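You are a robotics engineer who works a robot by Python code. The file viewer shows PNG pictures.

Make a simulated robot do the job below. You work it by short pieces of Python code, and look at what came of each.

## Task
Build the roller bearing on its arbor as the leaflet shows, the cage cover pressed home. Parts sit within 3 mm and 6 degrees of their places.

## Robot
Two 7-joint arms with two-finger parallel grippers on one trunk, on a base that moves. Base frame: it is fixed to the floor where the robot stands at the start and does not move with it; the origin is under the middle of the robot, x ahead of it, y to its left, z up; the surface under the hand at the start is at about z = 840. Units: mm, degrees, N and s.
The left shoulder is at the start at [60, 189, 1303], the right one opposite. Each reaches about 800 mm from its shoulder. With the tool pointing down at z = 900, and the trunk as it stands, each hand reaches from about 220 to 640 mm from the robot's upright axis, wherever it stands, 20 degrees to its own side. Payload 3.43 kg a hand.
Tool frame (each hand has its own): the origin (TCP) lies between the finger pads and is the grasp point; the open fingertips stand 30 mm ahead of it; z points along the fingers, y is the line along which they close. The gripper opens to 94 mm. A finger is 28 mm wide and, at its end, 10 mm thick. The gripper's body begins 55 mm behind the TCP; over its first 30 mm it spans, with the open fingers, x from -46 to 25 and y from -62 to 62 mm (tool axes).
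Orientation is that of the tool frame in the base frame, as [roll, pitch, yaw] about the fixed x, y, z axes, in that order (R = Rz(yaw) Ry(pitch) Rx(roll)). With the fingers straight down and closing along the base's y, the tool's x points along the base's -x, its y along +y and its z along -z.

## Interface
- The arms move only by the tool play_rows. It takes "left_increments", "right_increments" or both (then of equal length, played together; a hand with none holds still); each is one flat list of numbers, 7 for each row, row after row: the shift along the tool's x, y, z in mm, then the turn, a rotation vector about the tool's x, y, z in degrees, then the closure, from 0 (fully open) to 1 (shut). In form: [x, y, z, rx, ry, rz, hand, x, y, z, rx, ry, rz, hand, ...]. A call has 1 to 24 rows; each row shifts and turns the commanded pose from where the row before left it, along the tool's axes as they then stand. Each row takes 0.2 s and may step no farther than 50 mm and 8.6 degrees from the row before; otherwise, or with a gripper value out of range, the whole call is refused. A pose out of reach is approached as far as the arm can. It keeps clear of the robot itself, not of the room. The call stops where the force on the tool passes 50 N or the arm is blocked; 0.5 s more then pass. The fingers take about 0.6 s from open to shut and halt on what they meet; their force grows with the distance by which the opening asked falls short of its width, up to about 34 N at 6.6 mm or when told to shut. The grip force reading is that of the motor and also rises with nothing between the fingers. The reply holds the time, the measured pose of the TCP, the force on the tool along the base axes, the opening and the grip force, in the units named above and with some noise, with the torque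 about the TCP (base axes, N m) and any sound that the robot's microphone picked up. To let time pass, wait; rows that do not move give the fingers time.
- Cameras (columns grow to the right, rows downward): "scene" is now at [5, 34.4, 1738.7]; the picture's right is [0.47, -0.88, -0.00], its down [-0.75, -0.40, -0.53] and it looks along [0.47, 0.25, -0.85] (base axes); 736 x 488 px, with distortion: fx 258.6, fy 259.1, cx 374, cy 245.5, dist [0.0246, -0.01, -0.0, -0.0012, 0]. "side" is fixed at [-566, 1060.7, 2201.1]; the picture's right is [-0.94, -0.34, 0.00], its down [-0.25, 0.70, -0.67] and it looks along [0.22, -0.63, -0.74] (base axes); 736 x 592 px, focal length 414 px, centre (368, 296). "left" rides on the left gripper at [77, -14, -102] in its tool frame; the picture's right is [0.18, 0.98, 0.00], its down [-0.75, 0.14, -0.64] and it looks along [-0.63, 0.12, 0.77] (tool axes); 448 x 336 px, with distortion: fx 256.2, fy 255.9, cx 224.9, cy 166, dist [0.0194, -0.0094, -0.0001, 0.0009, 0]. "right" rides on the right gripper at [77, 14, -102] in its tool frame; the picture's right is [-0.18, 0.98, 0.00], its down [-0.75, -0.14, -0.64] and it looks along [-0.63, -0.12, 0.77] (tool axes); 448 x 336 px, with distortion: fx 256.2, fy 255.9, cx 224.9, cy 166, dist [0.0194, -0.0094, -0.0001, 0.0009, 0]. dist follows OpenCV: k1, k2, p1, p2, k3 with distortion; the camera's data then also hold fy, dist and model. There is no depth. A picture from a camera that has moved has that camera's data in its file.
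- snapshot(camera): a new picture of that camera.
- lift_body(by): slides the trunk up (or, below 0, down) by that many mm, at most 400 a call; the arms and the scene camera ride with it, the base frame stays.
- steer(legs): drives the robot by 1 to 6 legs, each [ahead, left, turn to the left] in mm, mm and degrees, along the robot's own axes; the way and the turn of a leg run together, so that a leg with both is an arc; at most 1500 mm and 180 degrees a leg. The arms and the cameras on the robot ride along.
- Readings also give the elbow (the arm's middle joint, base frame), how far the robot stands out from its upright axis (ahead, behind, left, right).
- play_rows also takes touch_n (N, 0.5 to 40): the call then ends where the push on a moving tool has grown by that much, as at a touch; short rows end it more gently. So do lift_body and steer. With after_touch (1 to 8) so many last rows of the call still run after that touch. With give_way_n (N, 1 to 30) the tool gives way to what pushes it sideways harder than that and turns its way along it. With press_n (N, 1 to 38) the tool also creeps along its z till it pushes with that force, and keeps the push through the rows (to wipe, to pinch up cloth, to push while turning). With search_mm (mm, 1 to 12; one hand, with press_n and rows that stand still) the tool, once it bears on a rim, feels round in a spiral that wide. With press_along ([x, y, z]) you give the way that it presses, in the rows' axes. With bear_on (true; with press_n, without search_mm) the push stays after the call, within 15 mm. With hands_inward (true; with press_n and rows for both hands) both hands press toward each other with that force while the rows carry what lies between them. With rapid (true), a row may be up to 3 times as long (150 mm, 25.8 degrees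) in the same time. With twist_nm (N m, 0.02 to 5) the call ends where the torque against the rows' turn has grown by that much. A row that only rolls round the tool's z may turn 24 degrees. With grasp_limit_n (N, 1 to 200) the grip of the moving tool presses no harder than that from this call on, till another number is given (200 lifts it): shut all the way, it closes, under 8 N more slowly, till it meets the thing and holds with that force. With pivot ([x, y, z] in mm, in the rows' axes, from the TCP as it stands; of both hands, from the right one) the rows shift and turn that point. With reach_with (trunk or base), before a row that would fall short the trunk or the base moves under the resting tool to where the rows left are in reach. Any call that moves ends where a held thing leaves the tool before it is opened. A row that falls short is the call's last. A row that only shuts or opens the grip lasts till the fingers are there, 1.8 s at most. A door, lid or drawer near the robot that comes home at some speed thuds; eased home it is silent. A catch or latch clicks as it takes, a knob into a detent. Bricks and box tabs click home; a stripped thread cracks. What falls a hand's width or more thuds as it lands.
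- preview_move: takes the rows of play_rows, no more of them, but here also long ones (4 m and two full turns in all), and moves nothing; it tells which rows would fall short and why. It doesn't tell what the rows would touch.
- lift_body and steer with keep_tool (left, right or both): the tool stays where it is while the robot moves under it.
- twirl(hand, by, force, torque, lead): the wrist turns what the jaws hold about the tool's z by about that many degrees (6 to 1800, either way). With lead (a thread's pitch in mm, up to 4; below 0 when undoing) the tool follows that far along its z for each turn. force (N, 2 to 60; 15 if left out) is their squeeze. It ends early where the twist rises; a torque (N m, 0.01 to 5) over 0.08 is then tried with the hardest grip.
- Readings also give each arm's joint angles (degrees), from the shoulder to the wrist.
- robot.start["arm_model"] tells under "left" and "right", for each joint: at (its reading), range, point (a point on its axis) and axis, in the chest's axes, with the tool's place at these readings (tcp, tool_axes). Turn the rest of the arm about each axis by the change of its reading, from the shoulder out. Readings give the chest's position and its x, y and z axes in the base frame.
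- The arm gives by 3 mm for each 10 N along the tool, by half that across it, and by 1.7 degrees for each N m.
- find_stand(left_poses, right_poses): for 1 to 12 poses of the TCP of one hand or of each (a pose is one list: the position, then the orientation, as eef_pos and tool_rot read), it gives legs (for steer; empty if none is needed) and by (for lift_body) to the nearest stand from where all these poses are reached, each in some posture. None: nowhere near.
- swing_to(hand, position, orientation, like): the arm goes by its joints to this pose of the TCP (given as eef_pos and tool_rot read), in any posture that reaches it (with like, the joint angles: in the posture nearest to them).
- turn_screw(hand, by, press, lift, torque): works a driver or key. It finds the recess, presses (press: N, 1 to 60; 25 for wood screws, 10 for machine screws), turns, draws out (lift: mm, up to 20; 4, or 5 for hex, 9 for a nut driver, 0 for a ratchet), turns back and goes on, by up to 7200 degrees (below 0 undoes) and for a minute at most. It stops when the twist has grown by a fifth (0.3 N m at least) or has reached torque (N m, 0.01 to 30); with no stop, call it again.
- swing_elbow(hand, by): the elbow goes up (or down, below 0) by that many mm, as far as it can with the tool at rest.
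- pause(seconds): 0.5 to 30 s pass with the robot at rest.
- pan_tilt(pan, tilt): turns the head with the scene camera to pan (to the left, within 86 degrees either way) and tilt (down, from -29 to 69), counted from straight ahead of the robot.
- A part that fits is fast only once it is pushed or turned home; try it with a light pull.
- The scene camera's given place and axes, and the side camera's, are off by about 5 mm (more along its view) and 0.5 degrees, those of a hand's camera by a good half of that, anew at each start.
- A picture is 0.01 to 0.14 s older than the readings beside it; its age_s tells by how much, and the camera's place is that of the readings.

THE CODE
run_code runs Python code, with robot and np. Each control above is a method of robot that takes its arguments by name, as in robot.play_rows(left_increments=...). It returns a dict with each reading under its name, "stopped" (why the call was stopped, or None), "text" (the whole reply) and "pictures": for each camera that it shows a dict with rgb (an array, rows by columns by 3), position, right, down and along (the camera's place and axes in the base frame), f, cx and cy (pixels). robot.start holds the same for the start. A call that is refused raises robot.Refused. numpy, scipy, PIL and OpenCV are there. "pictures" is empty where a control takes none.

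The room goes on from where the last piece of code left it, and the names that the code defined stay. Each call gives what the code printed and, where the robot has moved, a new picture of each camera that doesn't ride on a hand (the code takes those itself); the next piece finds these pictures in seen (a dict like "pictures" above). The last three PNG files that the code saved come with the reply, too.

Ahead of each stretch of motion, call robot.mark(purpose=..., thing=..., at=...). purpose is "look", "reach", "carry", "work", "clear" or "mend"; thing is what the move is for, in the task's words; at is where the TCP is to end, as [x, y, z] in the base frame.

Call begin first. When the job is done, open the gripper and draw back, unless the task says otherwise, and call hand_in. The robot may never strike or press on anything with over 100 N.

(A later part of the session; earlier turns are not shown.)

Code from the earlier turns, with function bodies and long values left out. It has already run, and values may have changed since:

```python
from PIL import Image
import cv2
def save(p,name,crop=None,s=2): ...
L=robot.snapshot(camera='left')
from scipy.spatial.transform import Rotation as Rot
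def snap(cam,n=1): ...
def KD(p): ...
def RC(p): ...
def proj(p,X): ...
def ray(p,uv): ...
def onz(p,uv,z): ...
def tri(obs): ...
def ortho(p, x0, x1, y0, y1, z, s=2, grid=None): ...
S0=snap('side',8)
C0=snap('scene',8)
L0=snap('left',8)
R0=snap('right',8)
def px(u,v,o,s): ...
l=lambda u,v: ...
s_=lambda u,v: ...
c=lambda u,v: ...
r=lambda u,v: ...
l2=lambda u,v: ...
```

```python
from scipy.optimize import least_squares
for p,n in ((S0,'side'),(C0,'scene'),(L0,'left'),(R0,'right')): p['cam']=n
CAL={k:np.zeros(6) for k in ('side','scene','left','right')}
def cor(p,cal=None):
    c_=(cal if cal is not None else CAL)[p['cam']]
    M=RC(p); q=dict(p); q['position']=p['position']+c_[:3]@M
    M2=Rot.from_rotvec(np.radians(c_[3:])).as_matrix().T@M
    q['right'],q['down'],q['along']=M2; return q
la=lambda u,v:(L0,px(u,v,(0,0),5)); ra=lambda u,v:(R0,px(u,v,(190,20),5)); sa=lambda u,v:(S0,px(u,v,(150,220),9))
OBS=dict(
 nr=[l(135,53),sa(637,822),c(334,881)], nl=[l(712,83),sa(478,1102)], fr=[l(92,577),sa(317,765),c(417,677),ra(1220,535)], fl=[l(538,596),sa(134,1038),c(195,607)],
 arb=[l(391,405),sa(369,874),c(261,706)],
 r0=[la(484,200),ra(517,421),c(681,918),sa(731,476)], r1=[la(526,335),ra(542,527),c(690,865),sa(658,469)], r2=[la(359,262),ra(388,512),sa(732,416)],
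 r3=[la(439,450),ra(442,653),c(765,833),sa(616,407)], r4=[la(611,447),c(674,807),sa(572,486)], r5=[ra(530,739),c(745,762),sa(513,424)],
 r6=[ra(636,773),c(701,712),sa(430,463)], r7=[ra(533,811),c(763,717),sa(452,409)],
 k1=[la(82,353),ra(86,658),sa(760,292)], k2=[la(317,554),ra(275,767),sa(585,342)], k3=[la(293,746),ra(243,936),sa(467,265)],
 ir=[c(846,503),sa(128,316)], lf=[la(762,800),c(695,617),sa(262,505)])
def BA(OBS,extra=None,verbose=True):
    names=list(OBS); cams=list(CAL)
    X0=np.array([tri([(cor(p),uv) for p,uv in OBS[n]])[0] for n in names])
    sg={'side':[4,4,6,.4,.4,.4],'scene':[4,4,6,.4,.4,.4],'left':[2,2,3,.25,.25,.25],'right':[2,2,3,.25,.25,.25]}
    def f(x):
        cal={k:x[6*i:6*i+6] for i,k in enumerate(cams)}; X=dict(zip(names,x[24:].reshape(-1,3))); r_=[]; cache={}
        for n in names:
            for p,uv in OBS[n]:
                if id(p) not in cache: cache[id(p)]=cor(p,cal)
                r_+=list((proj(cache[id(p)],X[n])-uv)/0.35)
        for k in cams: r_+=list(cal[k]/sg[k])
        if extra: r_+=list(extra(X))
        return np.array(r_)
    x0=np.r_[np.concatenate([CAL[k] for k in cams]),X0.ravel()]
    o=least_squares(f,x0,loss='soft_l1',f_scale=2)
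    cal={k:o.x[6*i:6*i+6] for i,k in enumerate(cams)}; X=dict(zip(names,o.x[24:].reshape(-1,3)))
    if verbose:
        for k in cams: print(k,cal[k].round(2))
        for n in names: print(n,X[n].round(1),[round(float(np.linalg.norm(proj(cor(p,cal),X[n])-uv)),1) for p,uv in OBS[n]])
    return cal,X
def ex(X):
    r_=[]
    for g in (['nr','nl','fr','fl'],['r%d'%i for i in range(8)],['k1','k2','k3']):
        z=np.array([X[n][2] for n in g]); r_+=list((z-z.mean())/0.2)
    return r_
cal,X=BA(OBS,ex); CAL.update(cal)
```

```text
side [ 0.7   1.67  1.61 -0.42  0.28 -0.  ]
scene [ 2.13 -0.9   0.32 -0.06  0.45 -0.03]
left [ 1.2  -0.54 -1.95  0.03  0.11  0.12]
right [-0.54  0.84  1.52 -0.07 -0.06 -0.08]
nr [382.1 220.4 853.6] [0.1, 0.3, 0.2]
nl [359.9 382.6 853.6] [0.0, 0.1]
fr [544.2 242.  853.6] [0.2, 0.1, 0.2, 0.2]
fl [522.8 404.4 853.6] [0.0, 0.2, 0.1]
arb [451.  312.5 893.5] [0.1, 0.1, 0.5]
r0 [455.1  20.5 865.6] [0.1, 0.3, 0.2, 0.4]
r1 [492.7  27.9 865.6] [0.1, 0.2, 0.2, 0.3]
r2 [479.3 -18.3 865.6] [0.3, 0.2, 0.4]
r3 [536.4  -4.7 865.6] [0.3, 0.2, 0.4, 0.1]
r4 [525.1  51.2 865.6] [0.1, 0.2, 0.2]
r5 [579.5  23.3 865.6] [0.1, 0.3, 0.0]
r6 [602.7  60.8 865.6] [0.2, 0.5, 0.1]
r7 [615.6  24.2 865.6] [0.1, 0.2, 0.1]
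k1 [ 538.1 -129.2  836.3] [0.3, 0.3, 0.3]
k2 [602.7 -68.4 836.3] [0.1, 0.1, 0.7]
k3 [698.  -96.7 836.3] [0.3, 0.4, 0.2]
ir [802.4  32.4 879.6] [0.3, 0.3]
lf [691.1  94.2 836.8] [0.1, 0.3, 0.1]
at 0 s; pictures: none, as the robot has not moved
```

```python
from scipy.ndimage import map_coordinates
def circ(c_,r_,n=120,a0=0,a1=360):
    t=np.radians(np.linspace(a0,a1,n)); return np.c_[c_[0]+r_*np.cos(t),c_[1]+r_*np.sin(t),np.full(n,c_[2])]
def over(p,curves,crop,s,name=None,raw=False,gain=1):
    q=p if raw else cor(p)
    rgb=p['rgb'] if gain==1 else (255*(p['rgb']/255.)**(1/gain)).astype(np.uint8)
    im=np.array(Image.fromarray(rgb).crop(crop).resize((int((crop[2]-crop[0])*s),int((crop[3]-crop[1])*s)),Image.BICUBIC))
    cols=[(255,0,0),(0,255,0),(0,255,255),(255,0,255),(255,255,0)]
    for i,cv in enumerate(curves):
        uv=(proj(q,np.atleast_2d(cv))-crop[:2]+.5)*s-.5
        for u,v in uv:
            if abs(u)<1e4 and abs(v)<1e4: cv2.circle(im,(int(round(u)),int(round(v))),1 if len(uv)>1 else 3,cols[i%5],-1)
    if name: Image.fromarray(im).save(name)
    return im
def fitc(P):
    A=np.c_[2*P[:,:2],np.ones(len(P))]; s=np.linalg.lstsq(A,(P[:,:2]**2).sum(1),rcond=None)[0]; r_=np.sqrt(s[2]+s[0]**2+s[1]**2)
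    return s[:2].round(1),round(r_,2),round(np.std(np.linalg.norm(P[:,:2]-s[:2],axis=1)),2)
def cpts(f,pts,z): 
    o=[f(*q) for q in pts]; return fitc(onz(cor(o[0][0]),[q[1] for q in o],z))
print('arb top',cpts(l,[(298,425),(410,315),(481,385),(373,495),(330,350),(450,462)],893.5))
for z in (848,852): print('arb bot',z,cpts(l,[(271,360),(300,295),(375,264),(430,285)],z))
for z in (870,875,880):
  print(z,'outer top out',cpts(l,[(1160,95),(1000,152),(860,285),(799,430),(850,540),(950,568),(1100,520)],z),'in',cpts(l,[(1140,152),(1000,200),(880,320),(847,420),(900,513),(1000,525),(1140,455)],z))
print('outer bot',cpts(l,[(1090,66),(950,108),(820,230),(752,370),(770,455)],836.5))
sb=lambda u,v:(S0,px(u,v,(45,335),12))
print('cage bot',cpts(l,[(735,855),(770,785),(850,732),(920,714)],837),cpts(sb,[(760,598),(880,570),(980,490),(1020,390)],837))
for z in (850,860,870): print(z,'cover',cpts(sb,[(145,330),(200,225),(300,155),(420,127),(510,160),(528,215),(470,315),(360,395),(260,420),(170,390)],z),cpts(sb,[(197,315),(260,230),(400,177),(468,215),(420,310),(300,372),(240,373)],z))
print('ir',cpts(c,[(793,503),(846,459),(900,503),(846,548)],879.6),cpts(c,[(772,525),(800,567),(840,578),(885,560)],838))
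print('roller',cpts(la,[(441,190),(480,155),(526,205),(492,247)],865.6))
print('legs',onz(cor(S0),s_(595,560)[1],0),onz(cor(S0),s_(425,1000)[1],0),onz(cor(S0),s_(400,1068)[1],0))
print('edge',onz(cor(S0),s_(220,717)[1],837),onz(cor(S0),s_(520,143)[1],837))
for z in (150,200,250): print('shelf',z,onz(cor(S0),s_(550,470)[1],z),onz(cor(S0),s_(378,860)[1],z),'base',onz(cor(S0),s_(628,600)[1],z),onz(cor(S0),s_(720,445)[1],z),onz(cor(S0),s_(740,705)[1],z))
for q in [(122,510),(475,133),(745,378),(478,752),(263,713)]: print(q,onz(cor(S0),px(*q,(30,200),5),837))
print(tri([(cor(S0),px(475,133,(30,200),5)),(cor(C0),c(838,187)[1])]))
```

```text
arb top (array([452.4, 312.6]), np.float64(27.18), np.float64(0.24))
arb bot 848 (array([452.7, 312.2]), np.float64(28.91), np.float64(0.24))
arb bot 852 (array([451.5, 311. ]), np.float64(28.64), np.float64(0.24))
870 outer top out (array([408.7, 514.8]), np.float64(71.31), np.float64(0.71)) in (array([408.4, 513.9]), np.float64(56.98), np.float64(0.52))
875 outer top out (array([407.6, 510.7]), np.float64(70.42), np.float64(0.71)) in (array([407.4, 509.8]), np.float64(56.27), np.float64(0.51))
880 outer top out (array([406.6, 506.6]), np.float64(69.53), np.float64(0.7)) in (array([406.3, 505.7]), np.float64(55.56), np.float64(0.5))
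outer bot (array([407.4, 514.1]), np.float64(72.03), np.float64(0.84))
cage bot (array([609.9, 605.9]), np.float64(58.52), np.float64(0.01)) (array([605.9, 602.2]), np.float64(53.94), np.float64(0.16))
850 cover (array([791.3, 607.4]), np.float64(54.94), np.float64(0.73)) (array([790.8, 609.4]), np.float64(37.75), np.float64(1.39))
860 cover (array([781.2, 610.8]), np.float64(54.53), np.float64(0.73)) (array([780.7, 612.8]), np.float64(37.47), np.float64(1.38))
870 cover (array([771.2, 614.1]), np.float64(54.12), np.float64(0.72)) (array([770.6, 616.1]), np.float64(37.19), np.float64(1.37))
ir (array([804.2,  32.5]), np.float64(39.53), np.float64(1.54)) (array([812. ,  33.9]), np.float64(43.26), np.float64(0.27))
roller (array([455.5,  20.5]), np.float64(12.18), np.float64(0.33))
legs [391.45264417 -27.45286869   0.        ] [292.44653143 623.45131435   0.        ] [278.57448396 704.35407775   0.        ]
edge [263.73200597 641.04716827 837.        ] [374.58192245 -90.02725859 837.        ]
shelf 150 [461.63434641 -69.26497755 150.        ] [378.87153769 526.15194107 150.        ] base [252.23263032  89.21415081 150.        ] [ 242.36014583 -195.51734162  150.        ] [ 38.50691968 182.28933349 150.        ]
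shelf 200 [436.53785994 -41.69055662 200.        ] [355.79485408 539.195381   200.        ] base [232.24653333 112.92093357 200.        ] [ 222.61498402 -164.86176755  200.        ] [ 23.73673804 203.72464282 200.        ]
shelf 250 [411.44137346 -14.11613568 250.        ] [332.71817048 552.23882092 250.        ] base [212.26043634 136.62771633 250.        ] [ 202.86982221 -134.20619348  250.        ] [  8.96655639 225.15995215 250.        ]
(122, 510) [1100.61413466  407.67513946  837.        ]
(475, 133) [1172.51561951 -111.66742774  837.        ]
(745, 378) [692.51850611  92.11877361 837.        ]
(478, 752) [635.41828505 508.63634512 837.        ]
(263, 713) [822.69949835 535.70989109 837.        ]
(array([ 836.50881652,  114.6883579 , 1099.7018087 ]), [array([0.1, 0.1]), array([ 0. , -0.1])])
at 0 s; pictures: none, as the robot has not moved
```

```python
st=robot.start
def TR(r_,h): return np.array(r_[h+'_eef_pos'],float),Rot.from_euler('xyz',r_[h+'_tool_rot'],degrees=True).as_matrix()
P,Rm=TR(L,'left')
def intool(p,uv,P,Rm,axis,val):
    q=cor(p); d=ray(q,uv)[0]@Rm; o=(q['position']-P)@Rm; return o+d*(val-o[axis])/d[axis]
for q in [(460,617),(382,790),(410,905),(505,740),(670,1040)]: print(q,intool(L0,l(*q)[1],P,Rm,1,47).round(1))
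for q in [(490,617),(520,622),(550,660),(590,757),(655,775),(700,860),(820,1045)]: print(q,intool(L0,l(*q)[1],P,Rm,0,13).round(1))
for q in [(718,478),(730,680),(685,780),(668,600),(470,940)]: print(q,intool(L0,la(*q)[1],P,Rm,1,-47).round(1))
for q in [(700,470),(640,466),(600,510),(565,578),(490,586),(440,645),(260,890)]: print(q,intool(L0,la(*q)[1],P,Rm,0,13).round(1))
Z,Xx=np.meshgrid(np.arange(-60,45,.125),np.arange(30,-30,-.125),indexing='ij')
ims=[]
for yy in (47,-47):
    W=np.stack([Xx,np.full_like(Z,yy),Z],-1)@Rm.T+P; uv=proj(cor(L0),W).astype(np.float32)
    im=cv2.remap((255*(L0['rgb']/255.)**.55).astype(np.uint8),uv[...,0],uv[...,1],cv2.INTER_CUBIC)
    for z in range(-50,45,10): cv2.line(im,(0,(z+60)*8),(480,(z+60)*8),(255,0,0) if z==0 else (90,90,0),1)
    for x in (-14,0,14): cv2.line(im,((30-x)*8,0),((30-x)*8,840),(0,120,120),1)
    ims.append(im)
save(np.hstack(ims),'a.png',s=1)
save(S0,'b.png',(160,190,230,275),12)
```

```text
Traceback (most recent call last):
  File "code8", line 4, in <module>
    P,Rm=TR(L,'left')
         ~~^^^^^^^^^^
  File "code8", line 3, in TR
    def TR(r_,h): return np.array(r_[h+'_eef_pos'],float),Rot.from_euler('xyz',r_[h+'_tool_rot'],degrees=True).as_matrix()
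                                  ~~^^^^^^^^^^^^^^
KeyError: 'left_eef_pos'
at 0 s; pictures: none, as the robot has not moved
```

```python
print(L.keys())
P,Rm=TR(st,'left')
def intool(p,uv,P,Rm,axis,val):
    q=cor(p); d=ray(q,uv)[0]@Rm; o=(q['position']-P)@Rm; return o+d*(val-o[axis])/d[axis]
print((L0['position']-P)@Rm, RC(L0)@Rm)
for q in [(460,617),(382,790),(410,905),(505,740),(670,1040)]: print(q,intool(L0,l(*q)[1],P,Rm,1,47).round(1))
for q in [(490,617),(520,622),(550,660),(590,757),(655,775),(700,860),(820,1045)]: print(q,intool(L0,l(*q)[1],P,Rm,0,13).round(1))
for q in [(718,478),(730,680),(685,780),(668,600),(470,940)]: print(q,intool(L0,la(*q)[1],P,Rm,1,-47).round(1))
for q in [(700,470),(640,466),(600,510),(565,578),(490,586),(440,645),(260,890)]: print(q,intool(L0,la(*q)[1],P,Rm,0,13).round(1))
Z,Xx=np.meshgrid(np.arange(-60,45,.125),np.arange(30,-30,-.125),indexing='ij')
ims=[]
for yy in (47,-47):
    W=np.stack([Xx,np.full_like(Z,yy),Z],-1)@Rm.T+P; uv=proj(cor(L0),W).astype(np.float32)
    im=cv2.remap((255*(L0['rgb']/255.)**.55).astype(np.uint8),uv[...,0],uv[...,1],cv2.INTER_CUBIC)
    for z in range(-50,45,10): cv2.line(im,(0,(z+60)*8),(480,(z+60)*8),(255,0,0) if z==0 else (90,90,0),1)
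    for x in (-14,0,14): cv2.line(im,((30-x)*8,0),((30-x)*8,840),(0,120,120),1)
    ims.append(im)
save(np.hstack(ims),'a.png',s=1)
save(S0,'b.png',(160,190,230,275),12)
```

```text
dict_keys(['stopped', 'text', 'taken', 'pictures'])
[  77.67685826  -16.1        -101.26458261] [[ 1.83896773e-01  9.82945345e-01  6.52554644e-04]
 [-7.52360313e-01  1.41184367e-01 -6.43444584e-01]
 [-6.32562989e-01  1.17836427e-01  7.65492417e-01]]
(460, 617) [11.4 47.  30.5]
(382, 790) [-15.1  47.   30.5]
(410, 905) [-17.   47.   10.4]
(505, 740) [ 9.6 47.   8.2]
(670, 1040) [ 12.1  47.  -35.4]
(490, 617) [13.  49.6 28.6]
(520, 622) [13.  53.3 28.6]
(550, 660) [13.  54.5 20.7]
(590, 757) [13.  52.9  2.1]
(655, 775) [13.  59.3  0.6]
(700, 860) [ 13.   58.7 -12.5]
(820, 1045) [ 13.   59.6 -34.7]
(718, 478) [ 13.4 -47.   27.1]
(730, 680) [-15.3 -47.   30.9]
(685, 780) [-14.5 -47.    9.8]
(668, 600) [ 10.1 -47.    6.9]
(470, 940) [ 12.  -47.  -41.3]
(700, 470) [ 13.  -49.3  28.9]
(640, 466) [ 13.  -55.2  27.5]
(600, 510) [ 13.  -56.1  16.8]
(565, 578) [ 13.  -55.1   3.2]
(490, 586) [ 13.  -60.5  -0. ]
(440, 645) [ 13.  -60.9 -10.1]
(260, 890) [ 13.  -60.4 -40.2]
at 0 s; pictures: a.png, b.png
```

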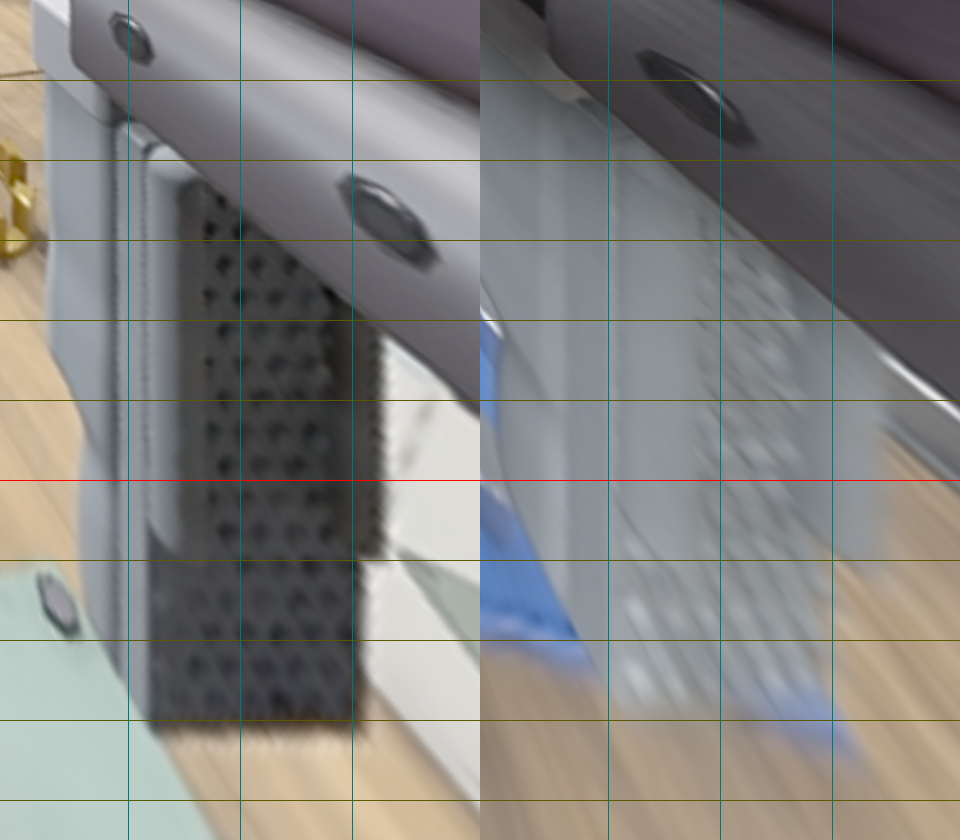

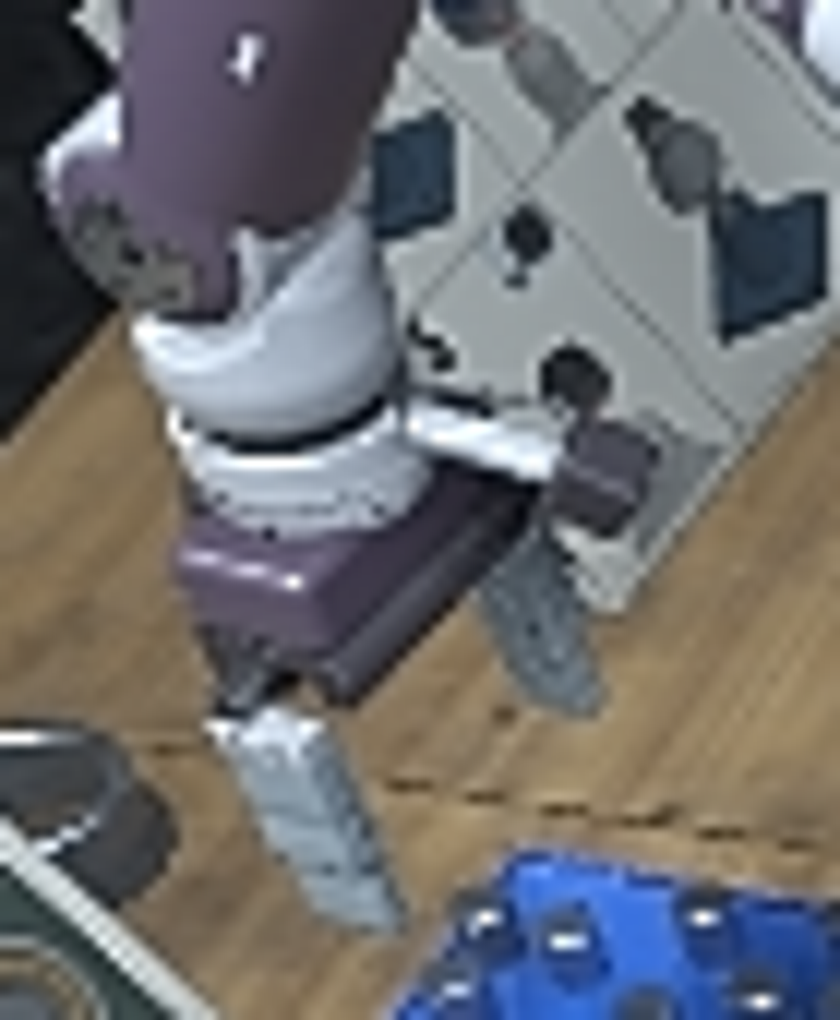

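```python
for i in range(3):
    r_=robot.pause(seconds=0.5)
    for h in ('left','right'):
        P,Rm=TR(r_,h); p=robot.snapshot(camera=h)['pictures'][h]
        print(h,P,r_[h+'_tool_rot'],p['position'],((p['position']-P)@Rm).round(1),r_[h+'_wrist_force'],r_['robot x, y, heading'])
print(r_['text'])
th=np.radians(7.8); U=np.array([np.cos(th),np.sin(th),0]); V=np.array([-np.sin(th),np.cos(th),0]); ZZ=np.array([0,0,1.])
def W(u,v,z=0): return u*U+v*V+z*ZZ
def UV(P): P=np.asarray(P,float); return np.array([P[:2]@U[:2],P[:2]@V[:2]]+list(P[2:])).round(1)
def ori(az,tilt=0):
    # az: heading of the hand's front (-x tool); tilt: fingers lean toward the front
    return Rot.from_euler('z',az,degrees=True).as_matrix()@Rot.from_euler('y',-tilt,degrees=True).as_matrix()@np.diag([-1.,1,-1])
def eul(Rm): return list(Rot.from_matrix(Rm).as_euler('xyz',degrees=True))
print(ori(0,20)[:,2])
AM=st['arm_model']
def fk(h,q):
    m=AM[h]; Rr=np.eye(3); t=np.zeros(3); pts=[]
    for i in range(7):
        a=np.array(m['axis'][i]); a=a/np.linalg.norm(a); p=np.array(m['point'][i]); pts.append(Rr@p+t)
        Ri=Rot.from_rotvec(a*np.radians(q[i]-m['at'][i])).as_matrix()
        t=Rr@(p-Ri@p)+t; Rr=Rr@Ri
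    return Rr@np.array(m['tcp'])+t,Rr@np.array(m['tool_axes']).T,np.array(pts)
def ik(h,P,Rm,stand,q0=None):
    # stand: x,y,heading,chest z
    Rb=Rot.from_euler('z',stand[2],degrees=True).as_matrix(); Pc=Rb.T@(P-np.array([stand[0],stand[1],stand[3]])); Rc=Rb.T@Rm
    rg=np.array(AM[h]['range']); q0=np.array(AM[h]['at'] if q0 is None else q0)
    def f(q):
        p,r_,_=fk(h,q); return np.r_[p-Pc,4*np.degrees(Rot.from_matrix(r_@Rc.T).as_rotvec()),0.003*(q-q0)]
    o=least_squares(f,np.clip(q0,rg[:,0]+3.1,rg[:,1]-3.1),bounds=(rg[:,0]+3,rg[:,1]-3)); return o.x,np.linalg.norm(o.fun[:6])
T=[('ir pick','right',W(801,-77,875),ori(7.8,18)),('ir place','right',W(490,248,900),ori(40,18)),('ir high','right',W(490,248,960),ori(40,18)),
('roll near','right',W(453,-42,880),ori(7.8)),('roll far','right',W(612,-60,880),ori(7.8)),('roll place','right',W(445,248,900),ori(40)),('roll place','right',W(535,248,930),ori(40)),
('cage','left',W(684,516,880),ori(7.8)),('cover','left',W(850,545,880),ori(7.8,22)),('cover pl','left',W(490,294,910),ori(7.8,22)),('outer','left',W(473,454,890),ori(7.8)),('outer pl','left',W(490,310,940),ori(7.8))]
for cz in (1303,1230,1180,1130):
    s4=list(W(150,245)[:2])+[7.8,cz]; print(cz)
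    for n,h,P,Rm in T:
        q,e=ik(h,P,Rm,s4); print('  ',n,q.round(0),round(e,1))
```

```text
left [ 403.2  199.9 1168.1] [180.0, -0.1, -180.0] [ 325.8  183.8 1269.6] [  77.6  -16.1 -101.4] [0.6, -0.1, 0.3] [-0.6, 1.0, -0.2]
right [ 344.6  -58.8 1110.1] [-180.0, -0.1, -180.0] [ 268.   -43.4 1212.1] [  76.8   15.4 -101.9] [-0.1, -0.4, -0.5] [-0.6, 1.0, -0.2]
left [ 403.1  199.9 1168.2] [180.0, -0.1, -180.0] [ 325.7  183.8 1269.6] [  77.6  -16.1 -101.3] [-0.3, 0.4, 0.6] [-0.6, 1.0, -0.2]
right [ 344.6  -58.8 1110.1] [-180.0, -0.1, -180.0] [ 268.   -43.4 1212.1] [  76.8   15.4 -101.9] [-0.1, -1.0, 1.4] [-0.6, 1.0, -0.2]
left [ 403.1  199.9 1168.1] [180.0, -0.1, -180.0] [ 325.7  183.8 1269.6] [  77.6  -16.1 -101.4] [0.5, 0.2, -0.1] [-0.6, 1.0, -0.2]
right [ 344.6  -58.8 1110.1] [-180.0, -0.1, -180.0] [ 267.9  -43.4 1212.1] [  76.9   15.4 -101.9] [-0.1, 0.1, -0.7] [-0.6, 1.0, -0.2]
clock: 1.5
left_eef_pos: [403.1, 199.9, 1168.1]
left_tool_rot: [180.0, -0.1, -180.0]
left_wrist_force: [0.5, 0.2, -0.1]
left_mean force: [0.12, 0.31, 0.32]
left_ft_torque: [0.01, 0.0, -0.02]
left_width: 93.9
left_finger_force: 0.1
left_joint angles: [1.8, 16.7, 13.8, 113.9, 0.0, 35.6, -1.9]
left_elbow: [215.8, 195.5, 1572.9]
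right_eef_pos: [344.6, -58.8, 1110.1]
right_tool_rot: [-180.0, -0.1, -180.0]
right_wrist_force: [-0.1, 0.1, -0.7]
right_mean force: [-0.26, 0.1, 0.06]
right_ft_torque: [0.0, 0.03, 0.0]
right_width: 94.0
right_finger_force: 0.1
right_joint angles: [-24.5, 18.7, 20.9, 118.5, 0.0, 22.0, 24.5]
right_elbow: [224.1, -117.7, 1553.5]
trunk travel left (down, up): [-875.0, 115.0]
robot x, y, heading: [-0.6, 1.0, -0.2]
stands out: [449.0, 230.0, 262.0, 275.0]
chest position: [0.9, 1.3, 1302.5]
chest axes: [[1.0, 0.0, -0.0013], [0.0, 1.0, -0.0004], [0.0013, 0.0004, 1.0]]
head pan, tilt: [28.2, 57.7]
[ 0.34202014  0.         -0.93969262]
1303
   ir pick [ 14. 110. -11.  23.   7.  40. -19.] 0.0
   ir place [-35.  52.  38.  99.   2. -27.   1.] 0.0
   ir high [-35.  40.  37. 107.   2. -22.   1.] 0.0
   roll near [ 22.  54.  37. 100.   0. -12. -22.] 0.0
   roll far [ 16.  70.  17.  77.  -0.  17. -16.] 0.0
   roll place [-39.  53.  32.  98.  -0.  -4.   7.] 0.0
   roll place [-31.  55.  23.  91.   0.  11.  -2.] 0.0
   cage [ 10.  81.   7.  62.   0.  30. -10.] 0.0
   cover [ 11. 113. -12.  20.   7.  35. -16.] 23.4
   cover pl [-34.  48.  43. 102.  22. -34.  14.] 0.0
   outer [  4.  52.  38. 101.  -0. -11.  -4.] 0.0
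   outer pl [-24.  48.  27. 106.  -2.  -2.  26.] 0.0
1230
   ir pick [  16.   89.  -12.   59. -161.  -26.  148.] 16.9
   ir place [-35.  37.  37. 109.   2. -21.   0.] 0.0
   ir high [-35.  27.  33. 117.   3. -14.  -1.] 0.0
   roll near [ 22.  40.  36. 111.   0.  -7. -22.] 0.0
   roll far [ 16.  57.  18.  86.  -0.  20. -16.] 0.0
   roll place [-39.  39.  32. 107.   1.   2.   6.] 0.0
   roll place [-30.  43.  21.  98.   0.  17.  -2.] 0.0
   cage [ 10.  68.   9.  71.   0.  32. -10.] 0.0
   cover [ 11. 106. -12.  20.   6.  45. -14.] 3.3
   cover pl [-34.  34.  40. 114.  26. -29.   9.] 0.0
   outer [  4.  37.  37. 112.  -0.  -6.  -4.] 0.0
   outer pl [-24.  33.  28. 112.   0.   7.  23.] 0.0
1180
   ir pick [ 14.  76.   1.  52.   8.  33. -20.] 0.0
   ir place [-35.  29.  34. 116.   3. -16.  -0.] 0.0
   ir high [-35.  21.  25. 123.   6.  -7.  -4.] 0.0
   roll near [ 22.  32.  31. 120.   1.  -3. -23.] 0.0
   roll far [ 16.  49.  17.  90.  -0.  24. -16.] 0.0
   roll place [-39.  31.  28. 113.   0.   8.   7.] 0.0
   roll place [-30.  36.  19. 102.   0.  23.  -2.] 0.0
   cage [ 10.  60.   9.  76.   0.  35. -10.] 0.0
   cover [ 11.  90.  -7.  35.   6.  41. -15.] 0.0
   cover pl [-34.  27.  33. 123.  31. -24.   4.] 0.0
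   outer [  4.  27.  36. 117.   2.   1.  -6.] 0.0
   outer pl [-24.  25.  25. 117.   0.  13.  23.] 0.0
1130
   ir pick [ 14.  69.   2.  56.   7.  35. -19.] 0.0
   ir place [-35.  21.  28. 122.   5.  -9.  -3.] 0.0
   ir high [-35.   9.  27. 123. -14.   3.  16.] 0.0
   roll near [ 22.  22.  29. 124.  -1.   5. -21.] 0.0
   roll far [ 16.  42.  16.  94.  -0.  29. -16.] 0.0
   roll place [-39.  23.  25. 118.   0.  15.   7.] 0.0
   roll place [-30.  29.  17. 104.   0.  29.  -2.] 0.0
   cage [ 10.  53.   8.  79.   0.  40. -10.] 0.0
   cover [ 11.  81.  -5.  41.   6.  42. -15.] 0.0
   cover pl [-34.  23.  21. 133.  40. -19.  -6.] 0.0
   outer [  4.  20.  29. 124.   0.   8.  -5.] 0.0
   outer pl [-24.  18.  21. 120.   0.  22.  23.] 0.0
at 2 s; pictures: scene, side
```

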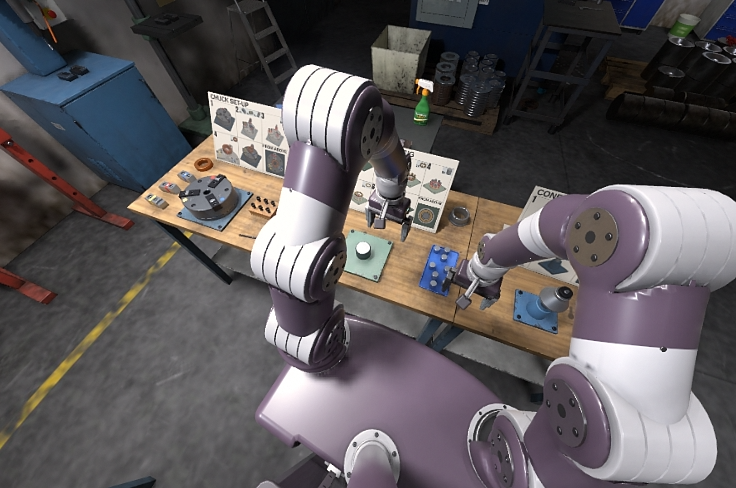

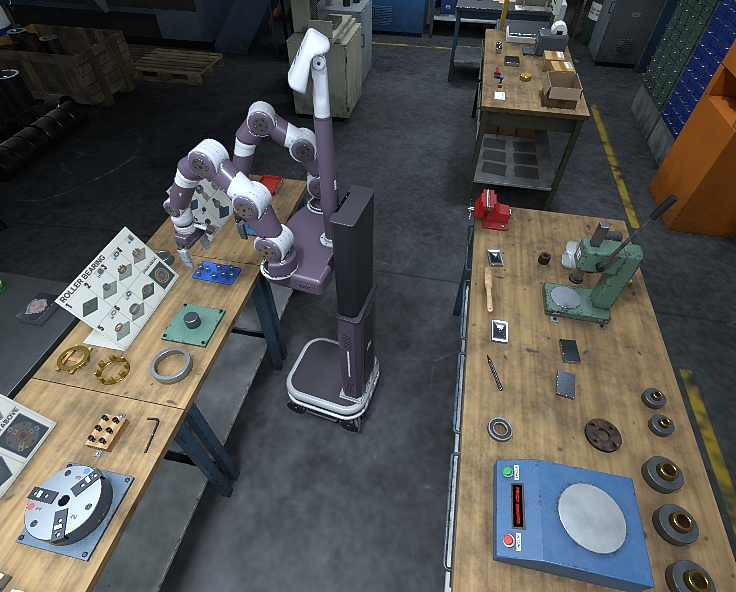

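```python
def show(r_,h=None):
    print('stopped:',r_['stopped'],'| t',r_['clock'])
    for k in ([h] if h else ['left','right']):
        print(k,'uvz',UV(r_[k+'_eef_pos']),'xyz',r_[k+'_eef_pos'],r_[k+'_tool_rot'],'F',r_.get(k+'_mean force',r_[k+'_wrist_force']),'T',r_[k+'_ft_torque'],'w',r_[k+'_width'],'g',r_[k+'_finger_force'],r_[k+'_joint angles'])
    print([ln for ln in r_['text'].split('\n') if ':' not in ln or not any(ln.startswith(a) for a in('left_','right_','clock','trunk','chest','head','stands'))])
_snap=snap
def snap(cam,n=6):
    p=_snap(cam,n); p['cam']=cam; return p
robot.mark(purpose='reach',thing='inner ring',at=list(W(801,-77,875)))
r_=robot.steer(legs=[[138,254,8.0]]); show(r_)
L1,R1,C1=snap('left'),snap('right'),snap('scene')
r_=robot.lift_body(by=-120); show(r_); last=r_
L2,R2,C2=snap('left'),snap('right'),snap('scene')
print(UV(r_['robot x, y, heading'][:2]),r_['chest position'])
save(L1,'a.png',s=2.5); save(L2,'b.png',s=2.5); save(R2,'c.png',s=2.5)
```

```text
stopped: None | t 4.1
left uvz [ 557.2  447.  1168.3] xyz [491.4, 518.5, 1168.3] [-179.9, 0.0, -172.1] F [-1.0, 0.1, 0.4] T [0.01, 0.04, -0.04] w 93.9 g 0.1 [1.8, 16.6, 13.9, 114.0, 0.1, 35.6, -1.9]
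right uvz [ 501.   186.4 1110.4] xyz [471.1, 252.7, 1110.4] [-179.9, -0.1, -172.1] F [-0.4, 0.7, -1.0] T [0.02, -0.02, 0.01] w 94.0 g 0.1 [-24.5, 18.6, 20.9, 118.5, -0.1, 22.0, 24.5]
['robot x, y, heading: [117.1, 264.5, 8.2]']
stopped: None | t 6.1
left uvz [ 556.1  446.5 1048.2] xyz [490.4, 517.8, 1048.2] [180.0, 0.0, -172.1] F [0.0, 0.0, 0.4] T [-0.01, -0.01, -0.02] w 93.9 g 0.0 [1.8, 16.5, 13.9, 113.9, 0.0, 35.7, -1.8]
right uvz [499.5 187.3 990.6] xyz [469.5, 253.4, 990.6] [-179.9, -0.1, -172.1] F [0.0, 0.8, -0.5] T [0.0, 0.0, -0.01] w 94.0 g 0.1 [-24.5, 18.5, 21.0, 118.3, 0.0, 22.2, 24.5]
['robot x, y, heading: [117.1, 264.4, 8.2]']
[151.9 246.1] [121.1, 264.9, 1181.7]
at 6 s; pictures: scene, side, a.png, b.png, c.png
```

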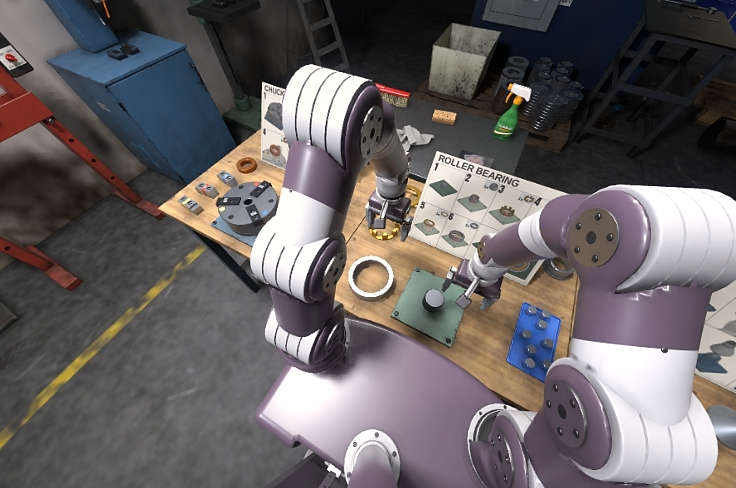

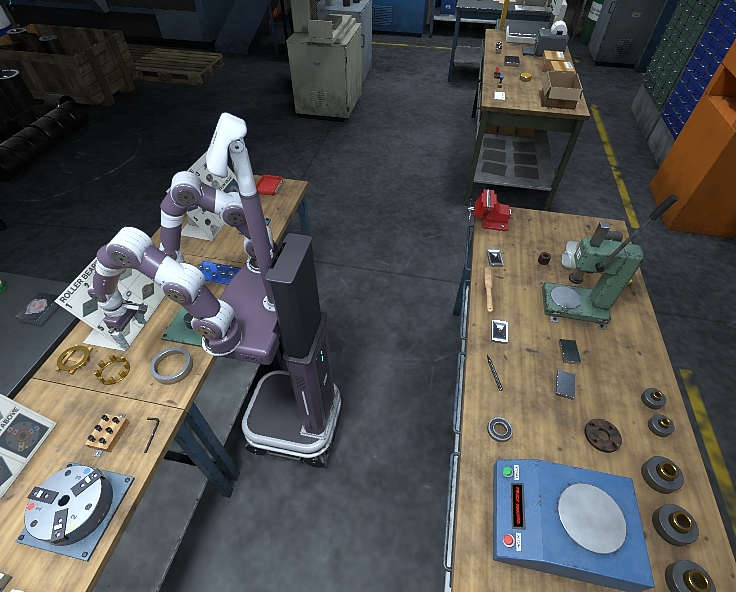

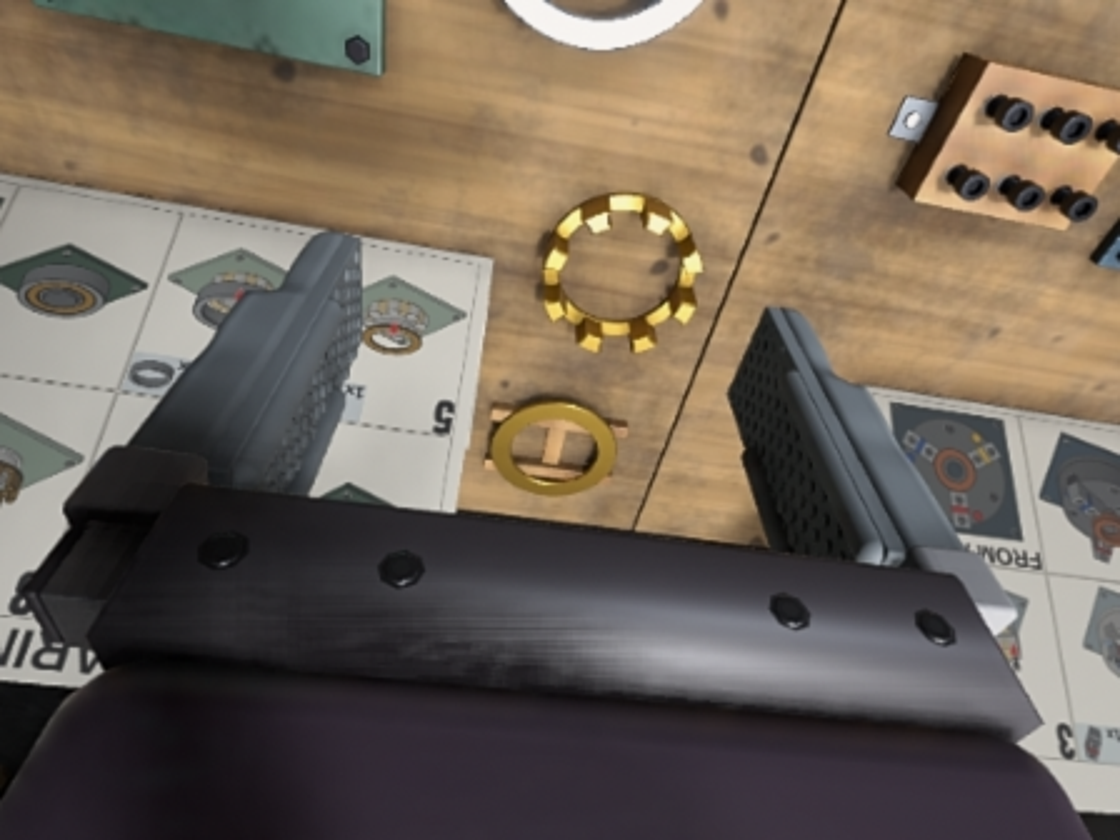

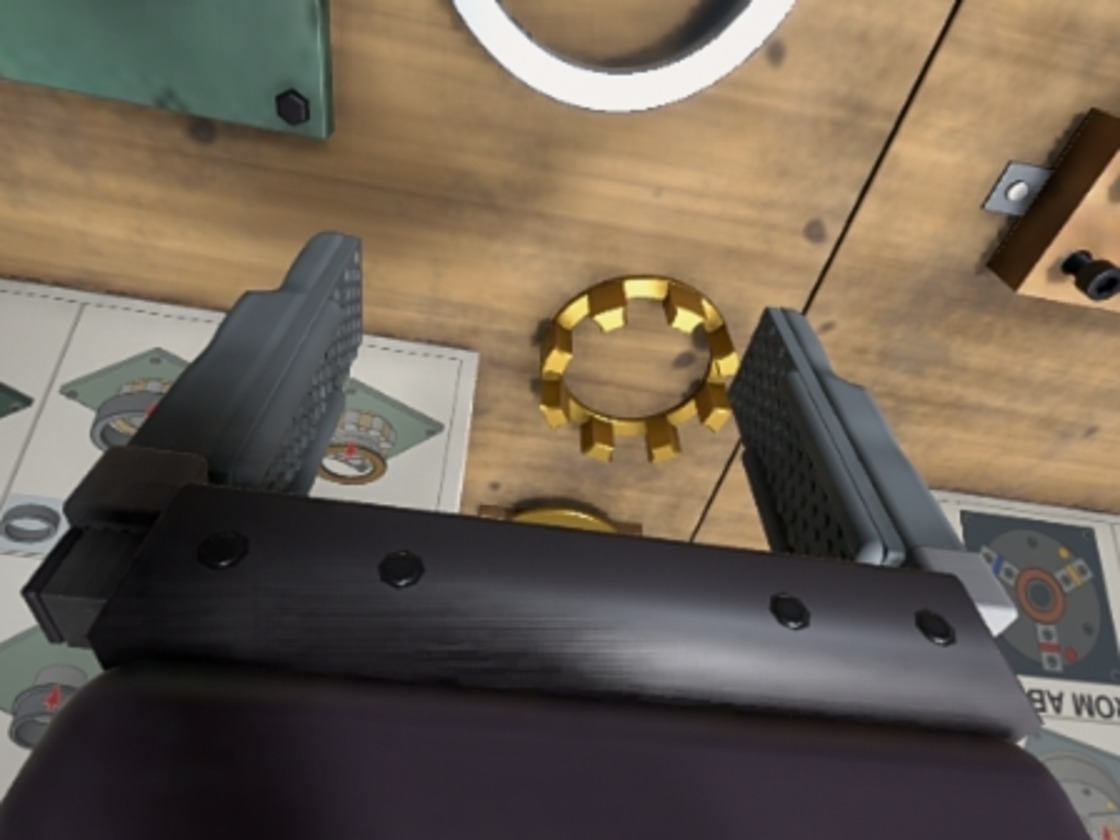

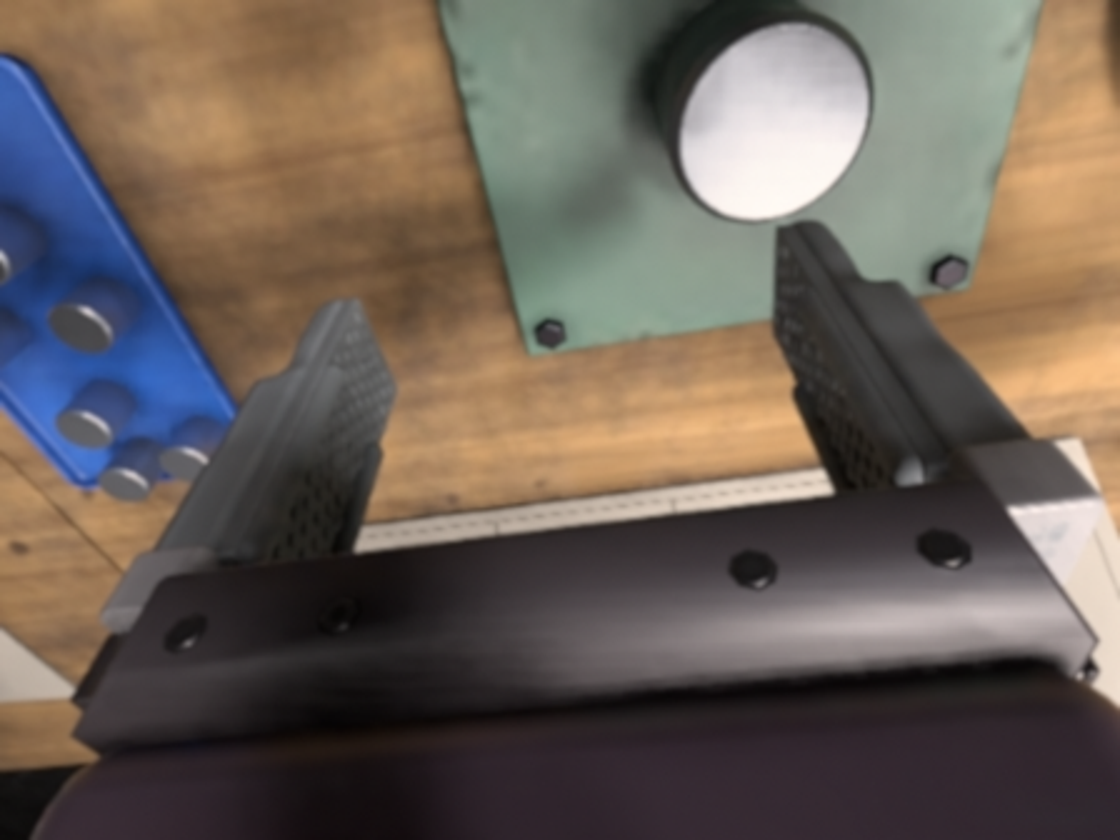

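```python
save(L2,'a.png',(185,95,305,220),9); save(L1,'b.png',(180,65,300,210),8); save(R1,'c.png',s=2.5)
```

```text
at 6 s; pictures: a.png, b.png, c.png
```

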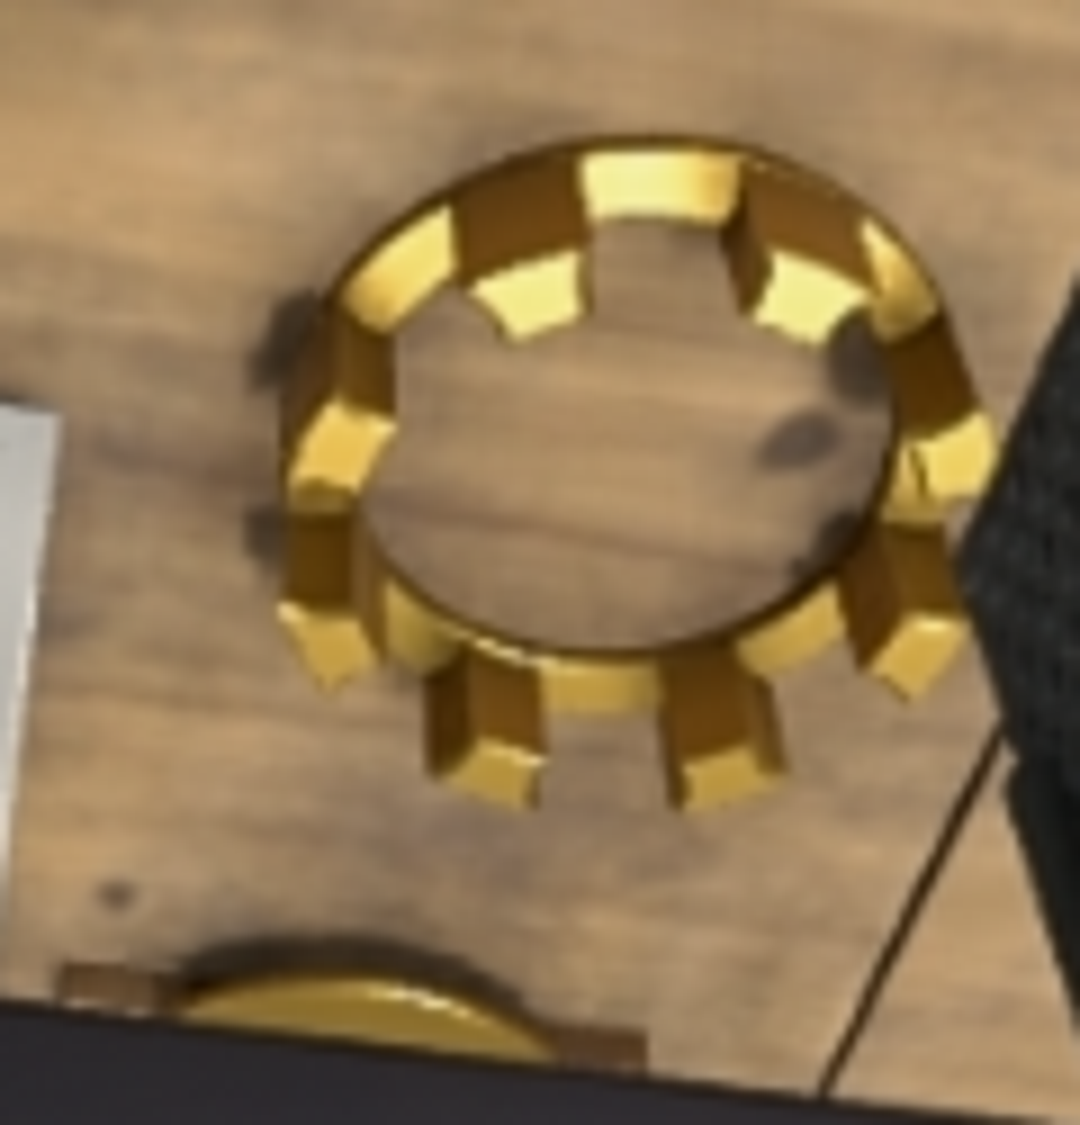

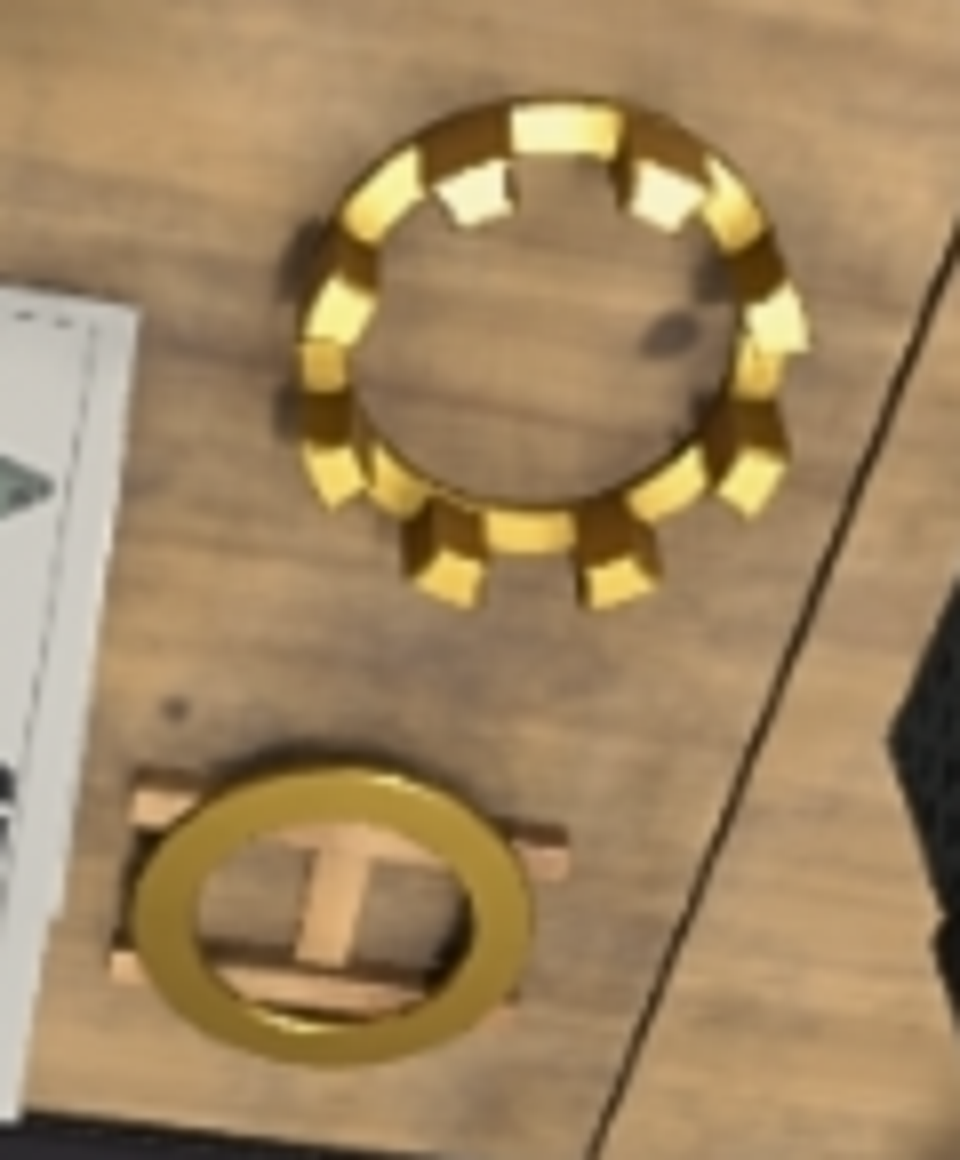

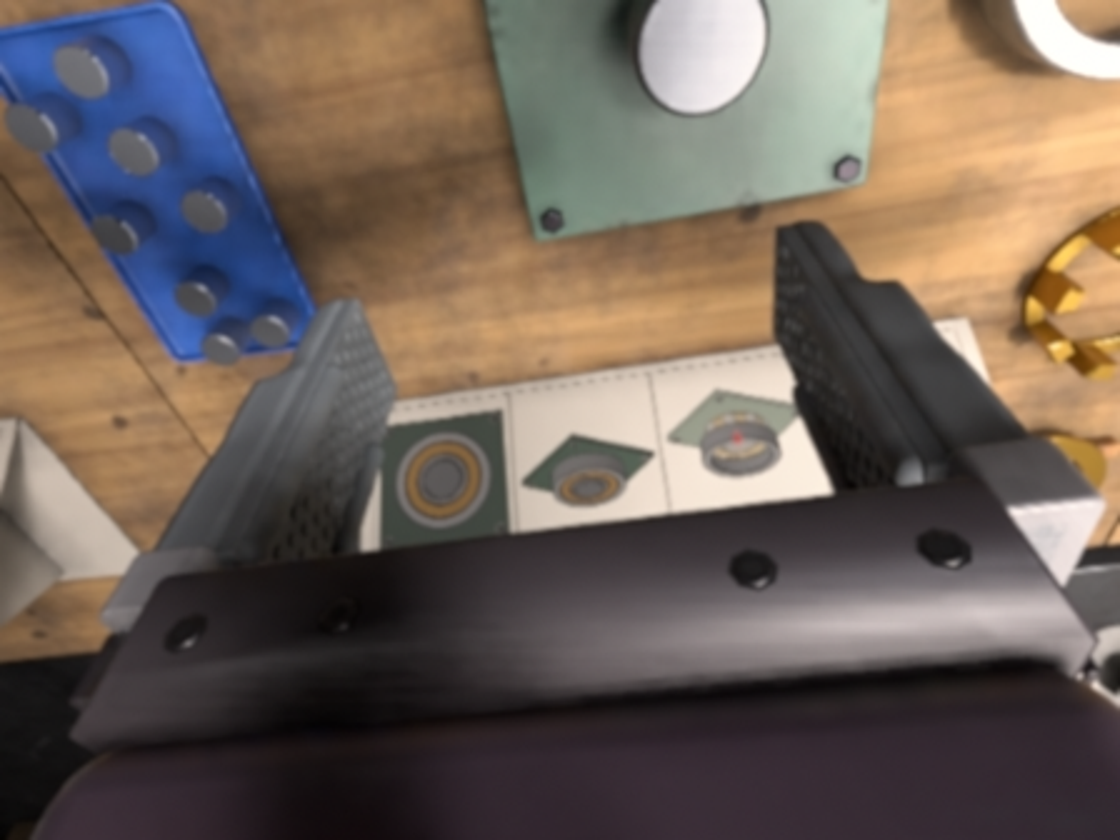

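```python
save(C2,'a.png',(400,135,600,300),6)
Image.fromarray(L1['rgb']).crop((0,80,200,200)).rotate(180).resize((1400,840),Image.BICUBIC).save('b.png')
Image.fromarray(L0['rgb']).crop((140,155,310,220)).rotate(180).resize((1530,585),Image.BICUBIC).save('c.png')
```

```text
at 6 s; pictures: a.png, b.png, c.png
```

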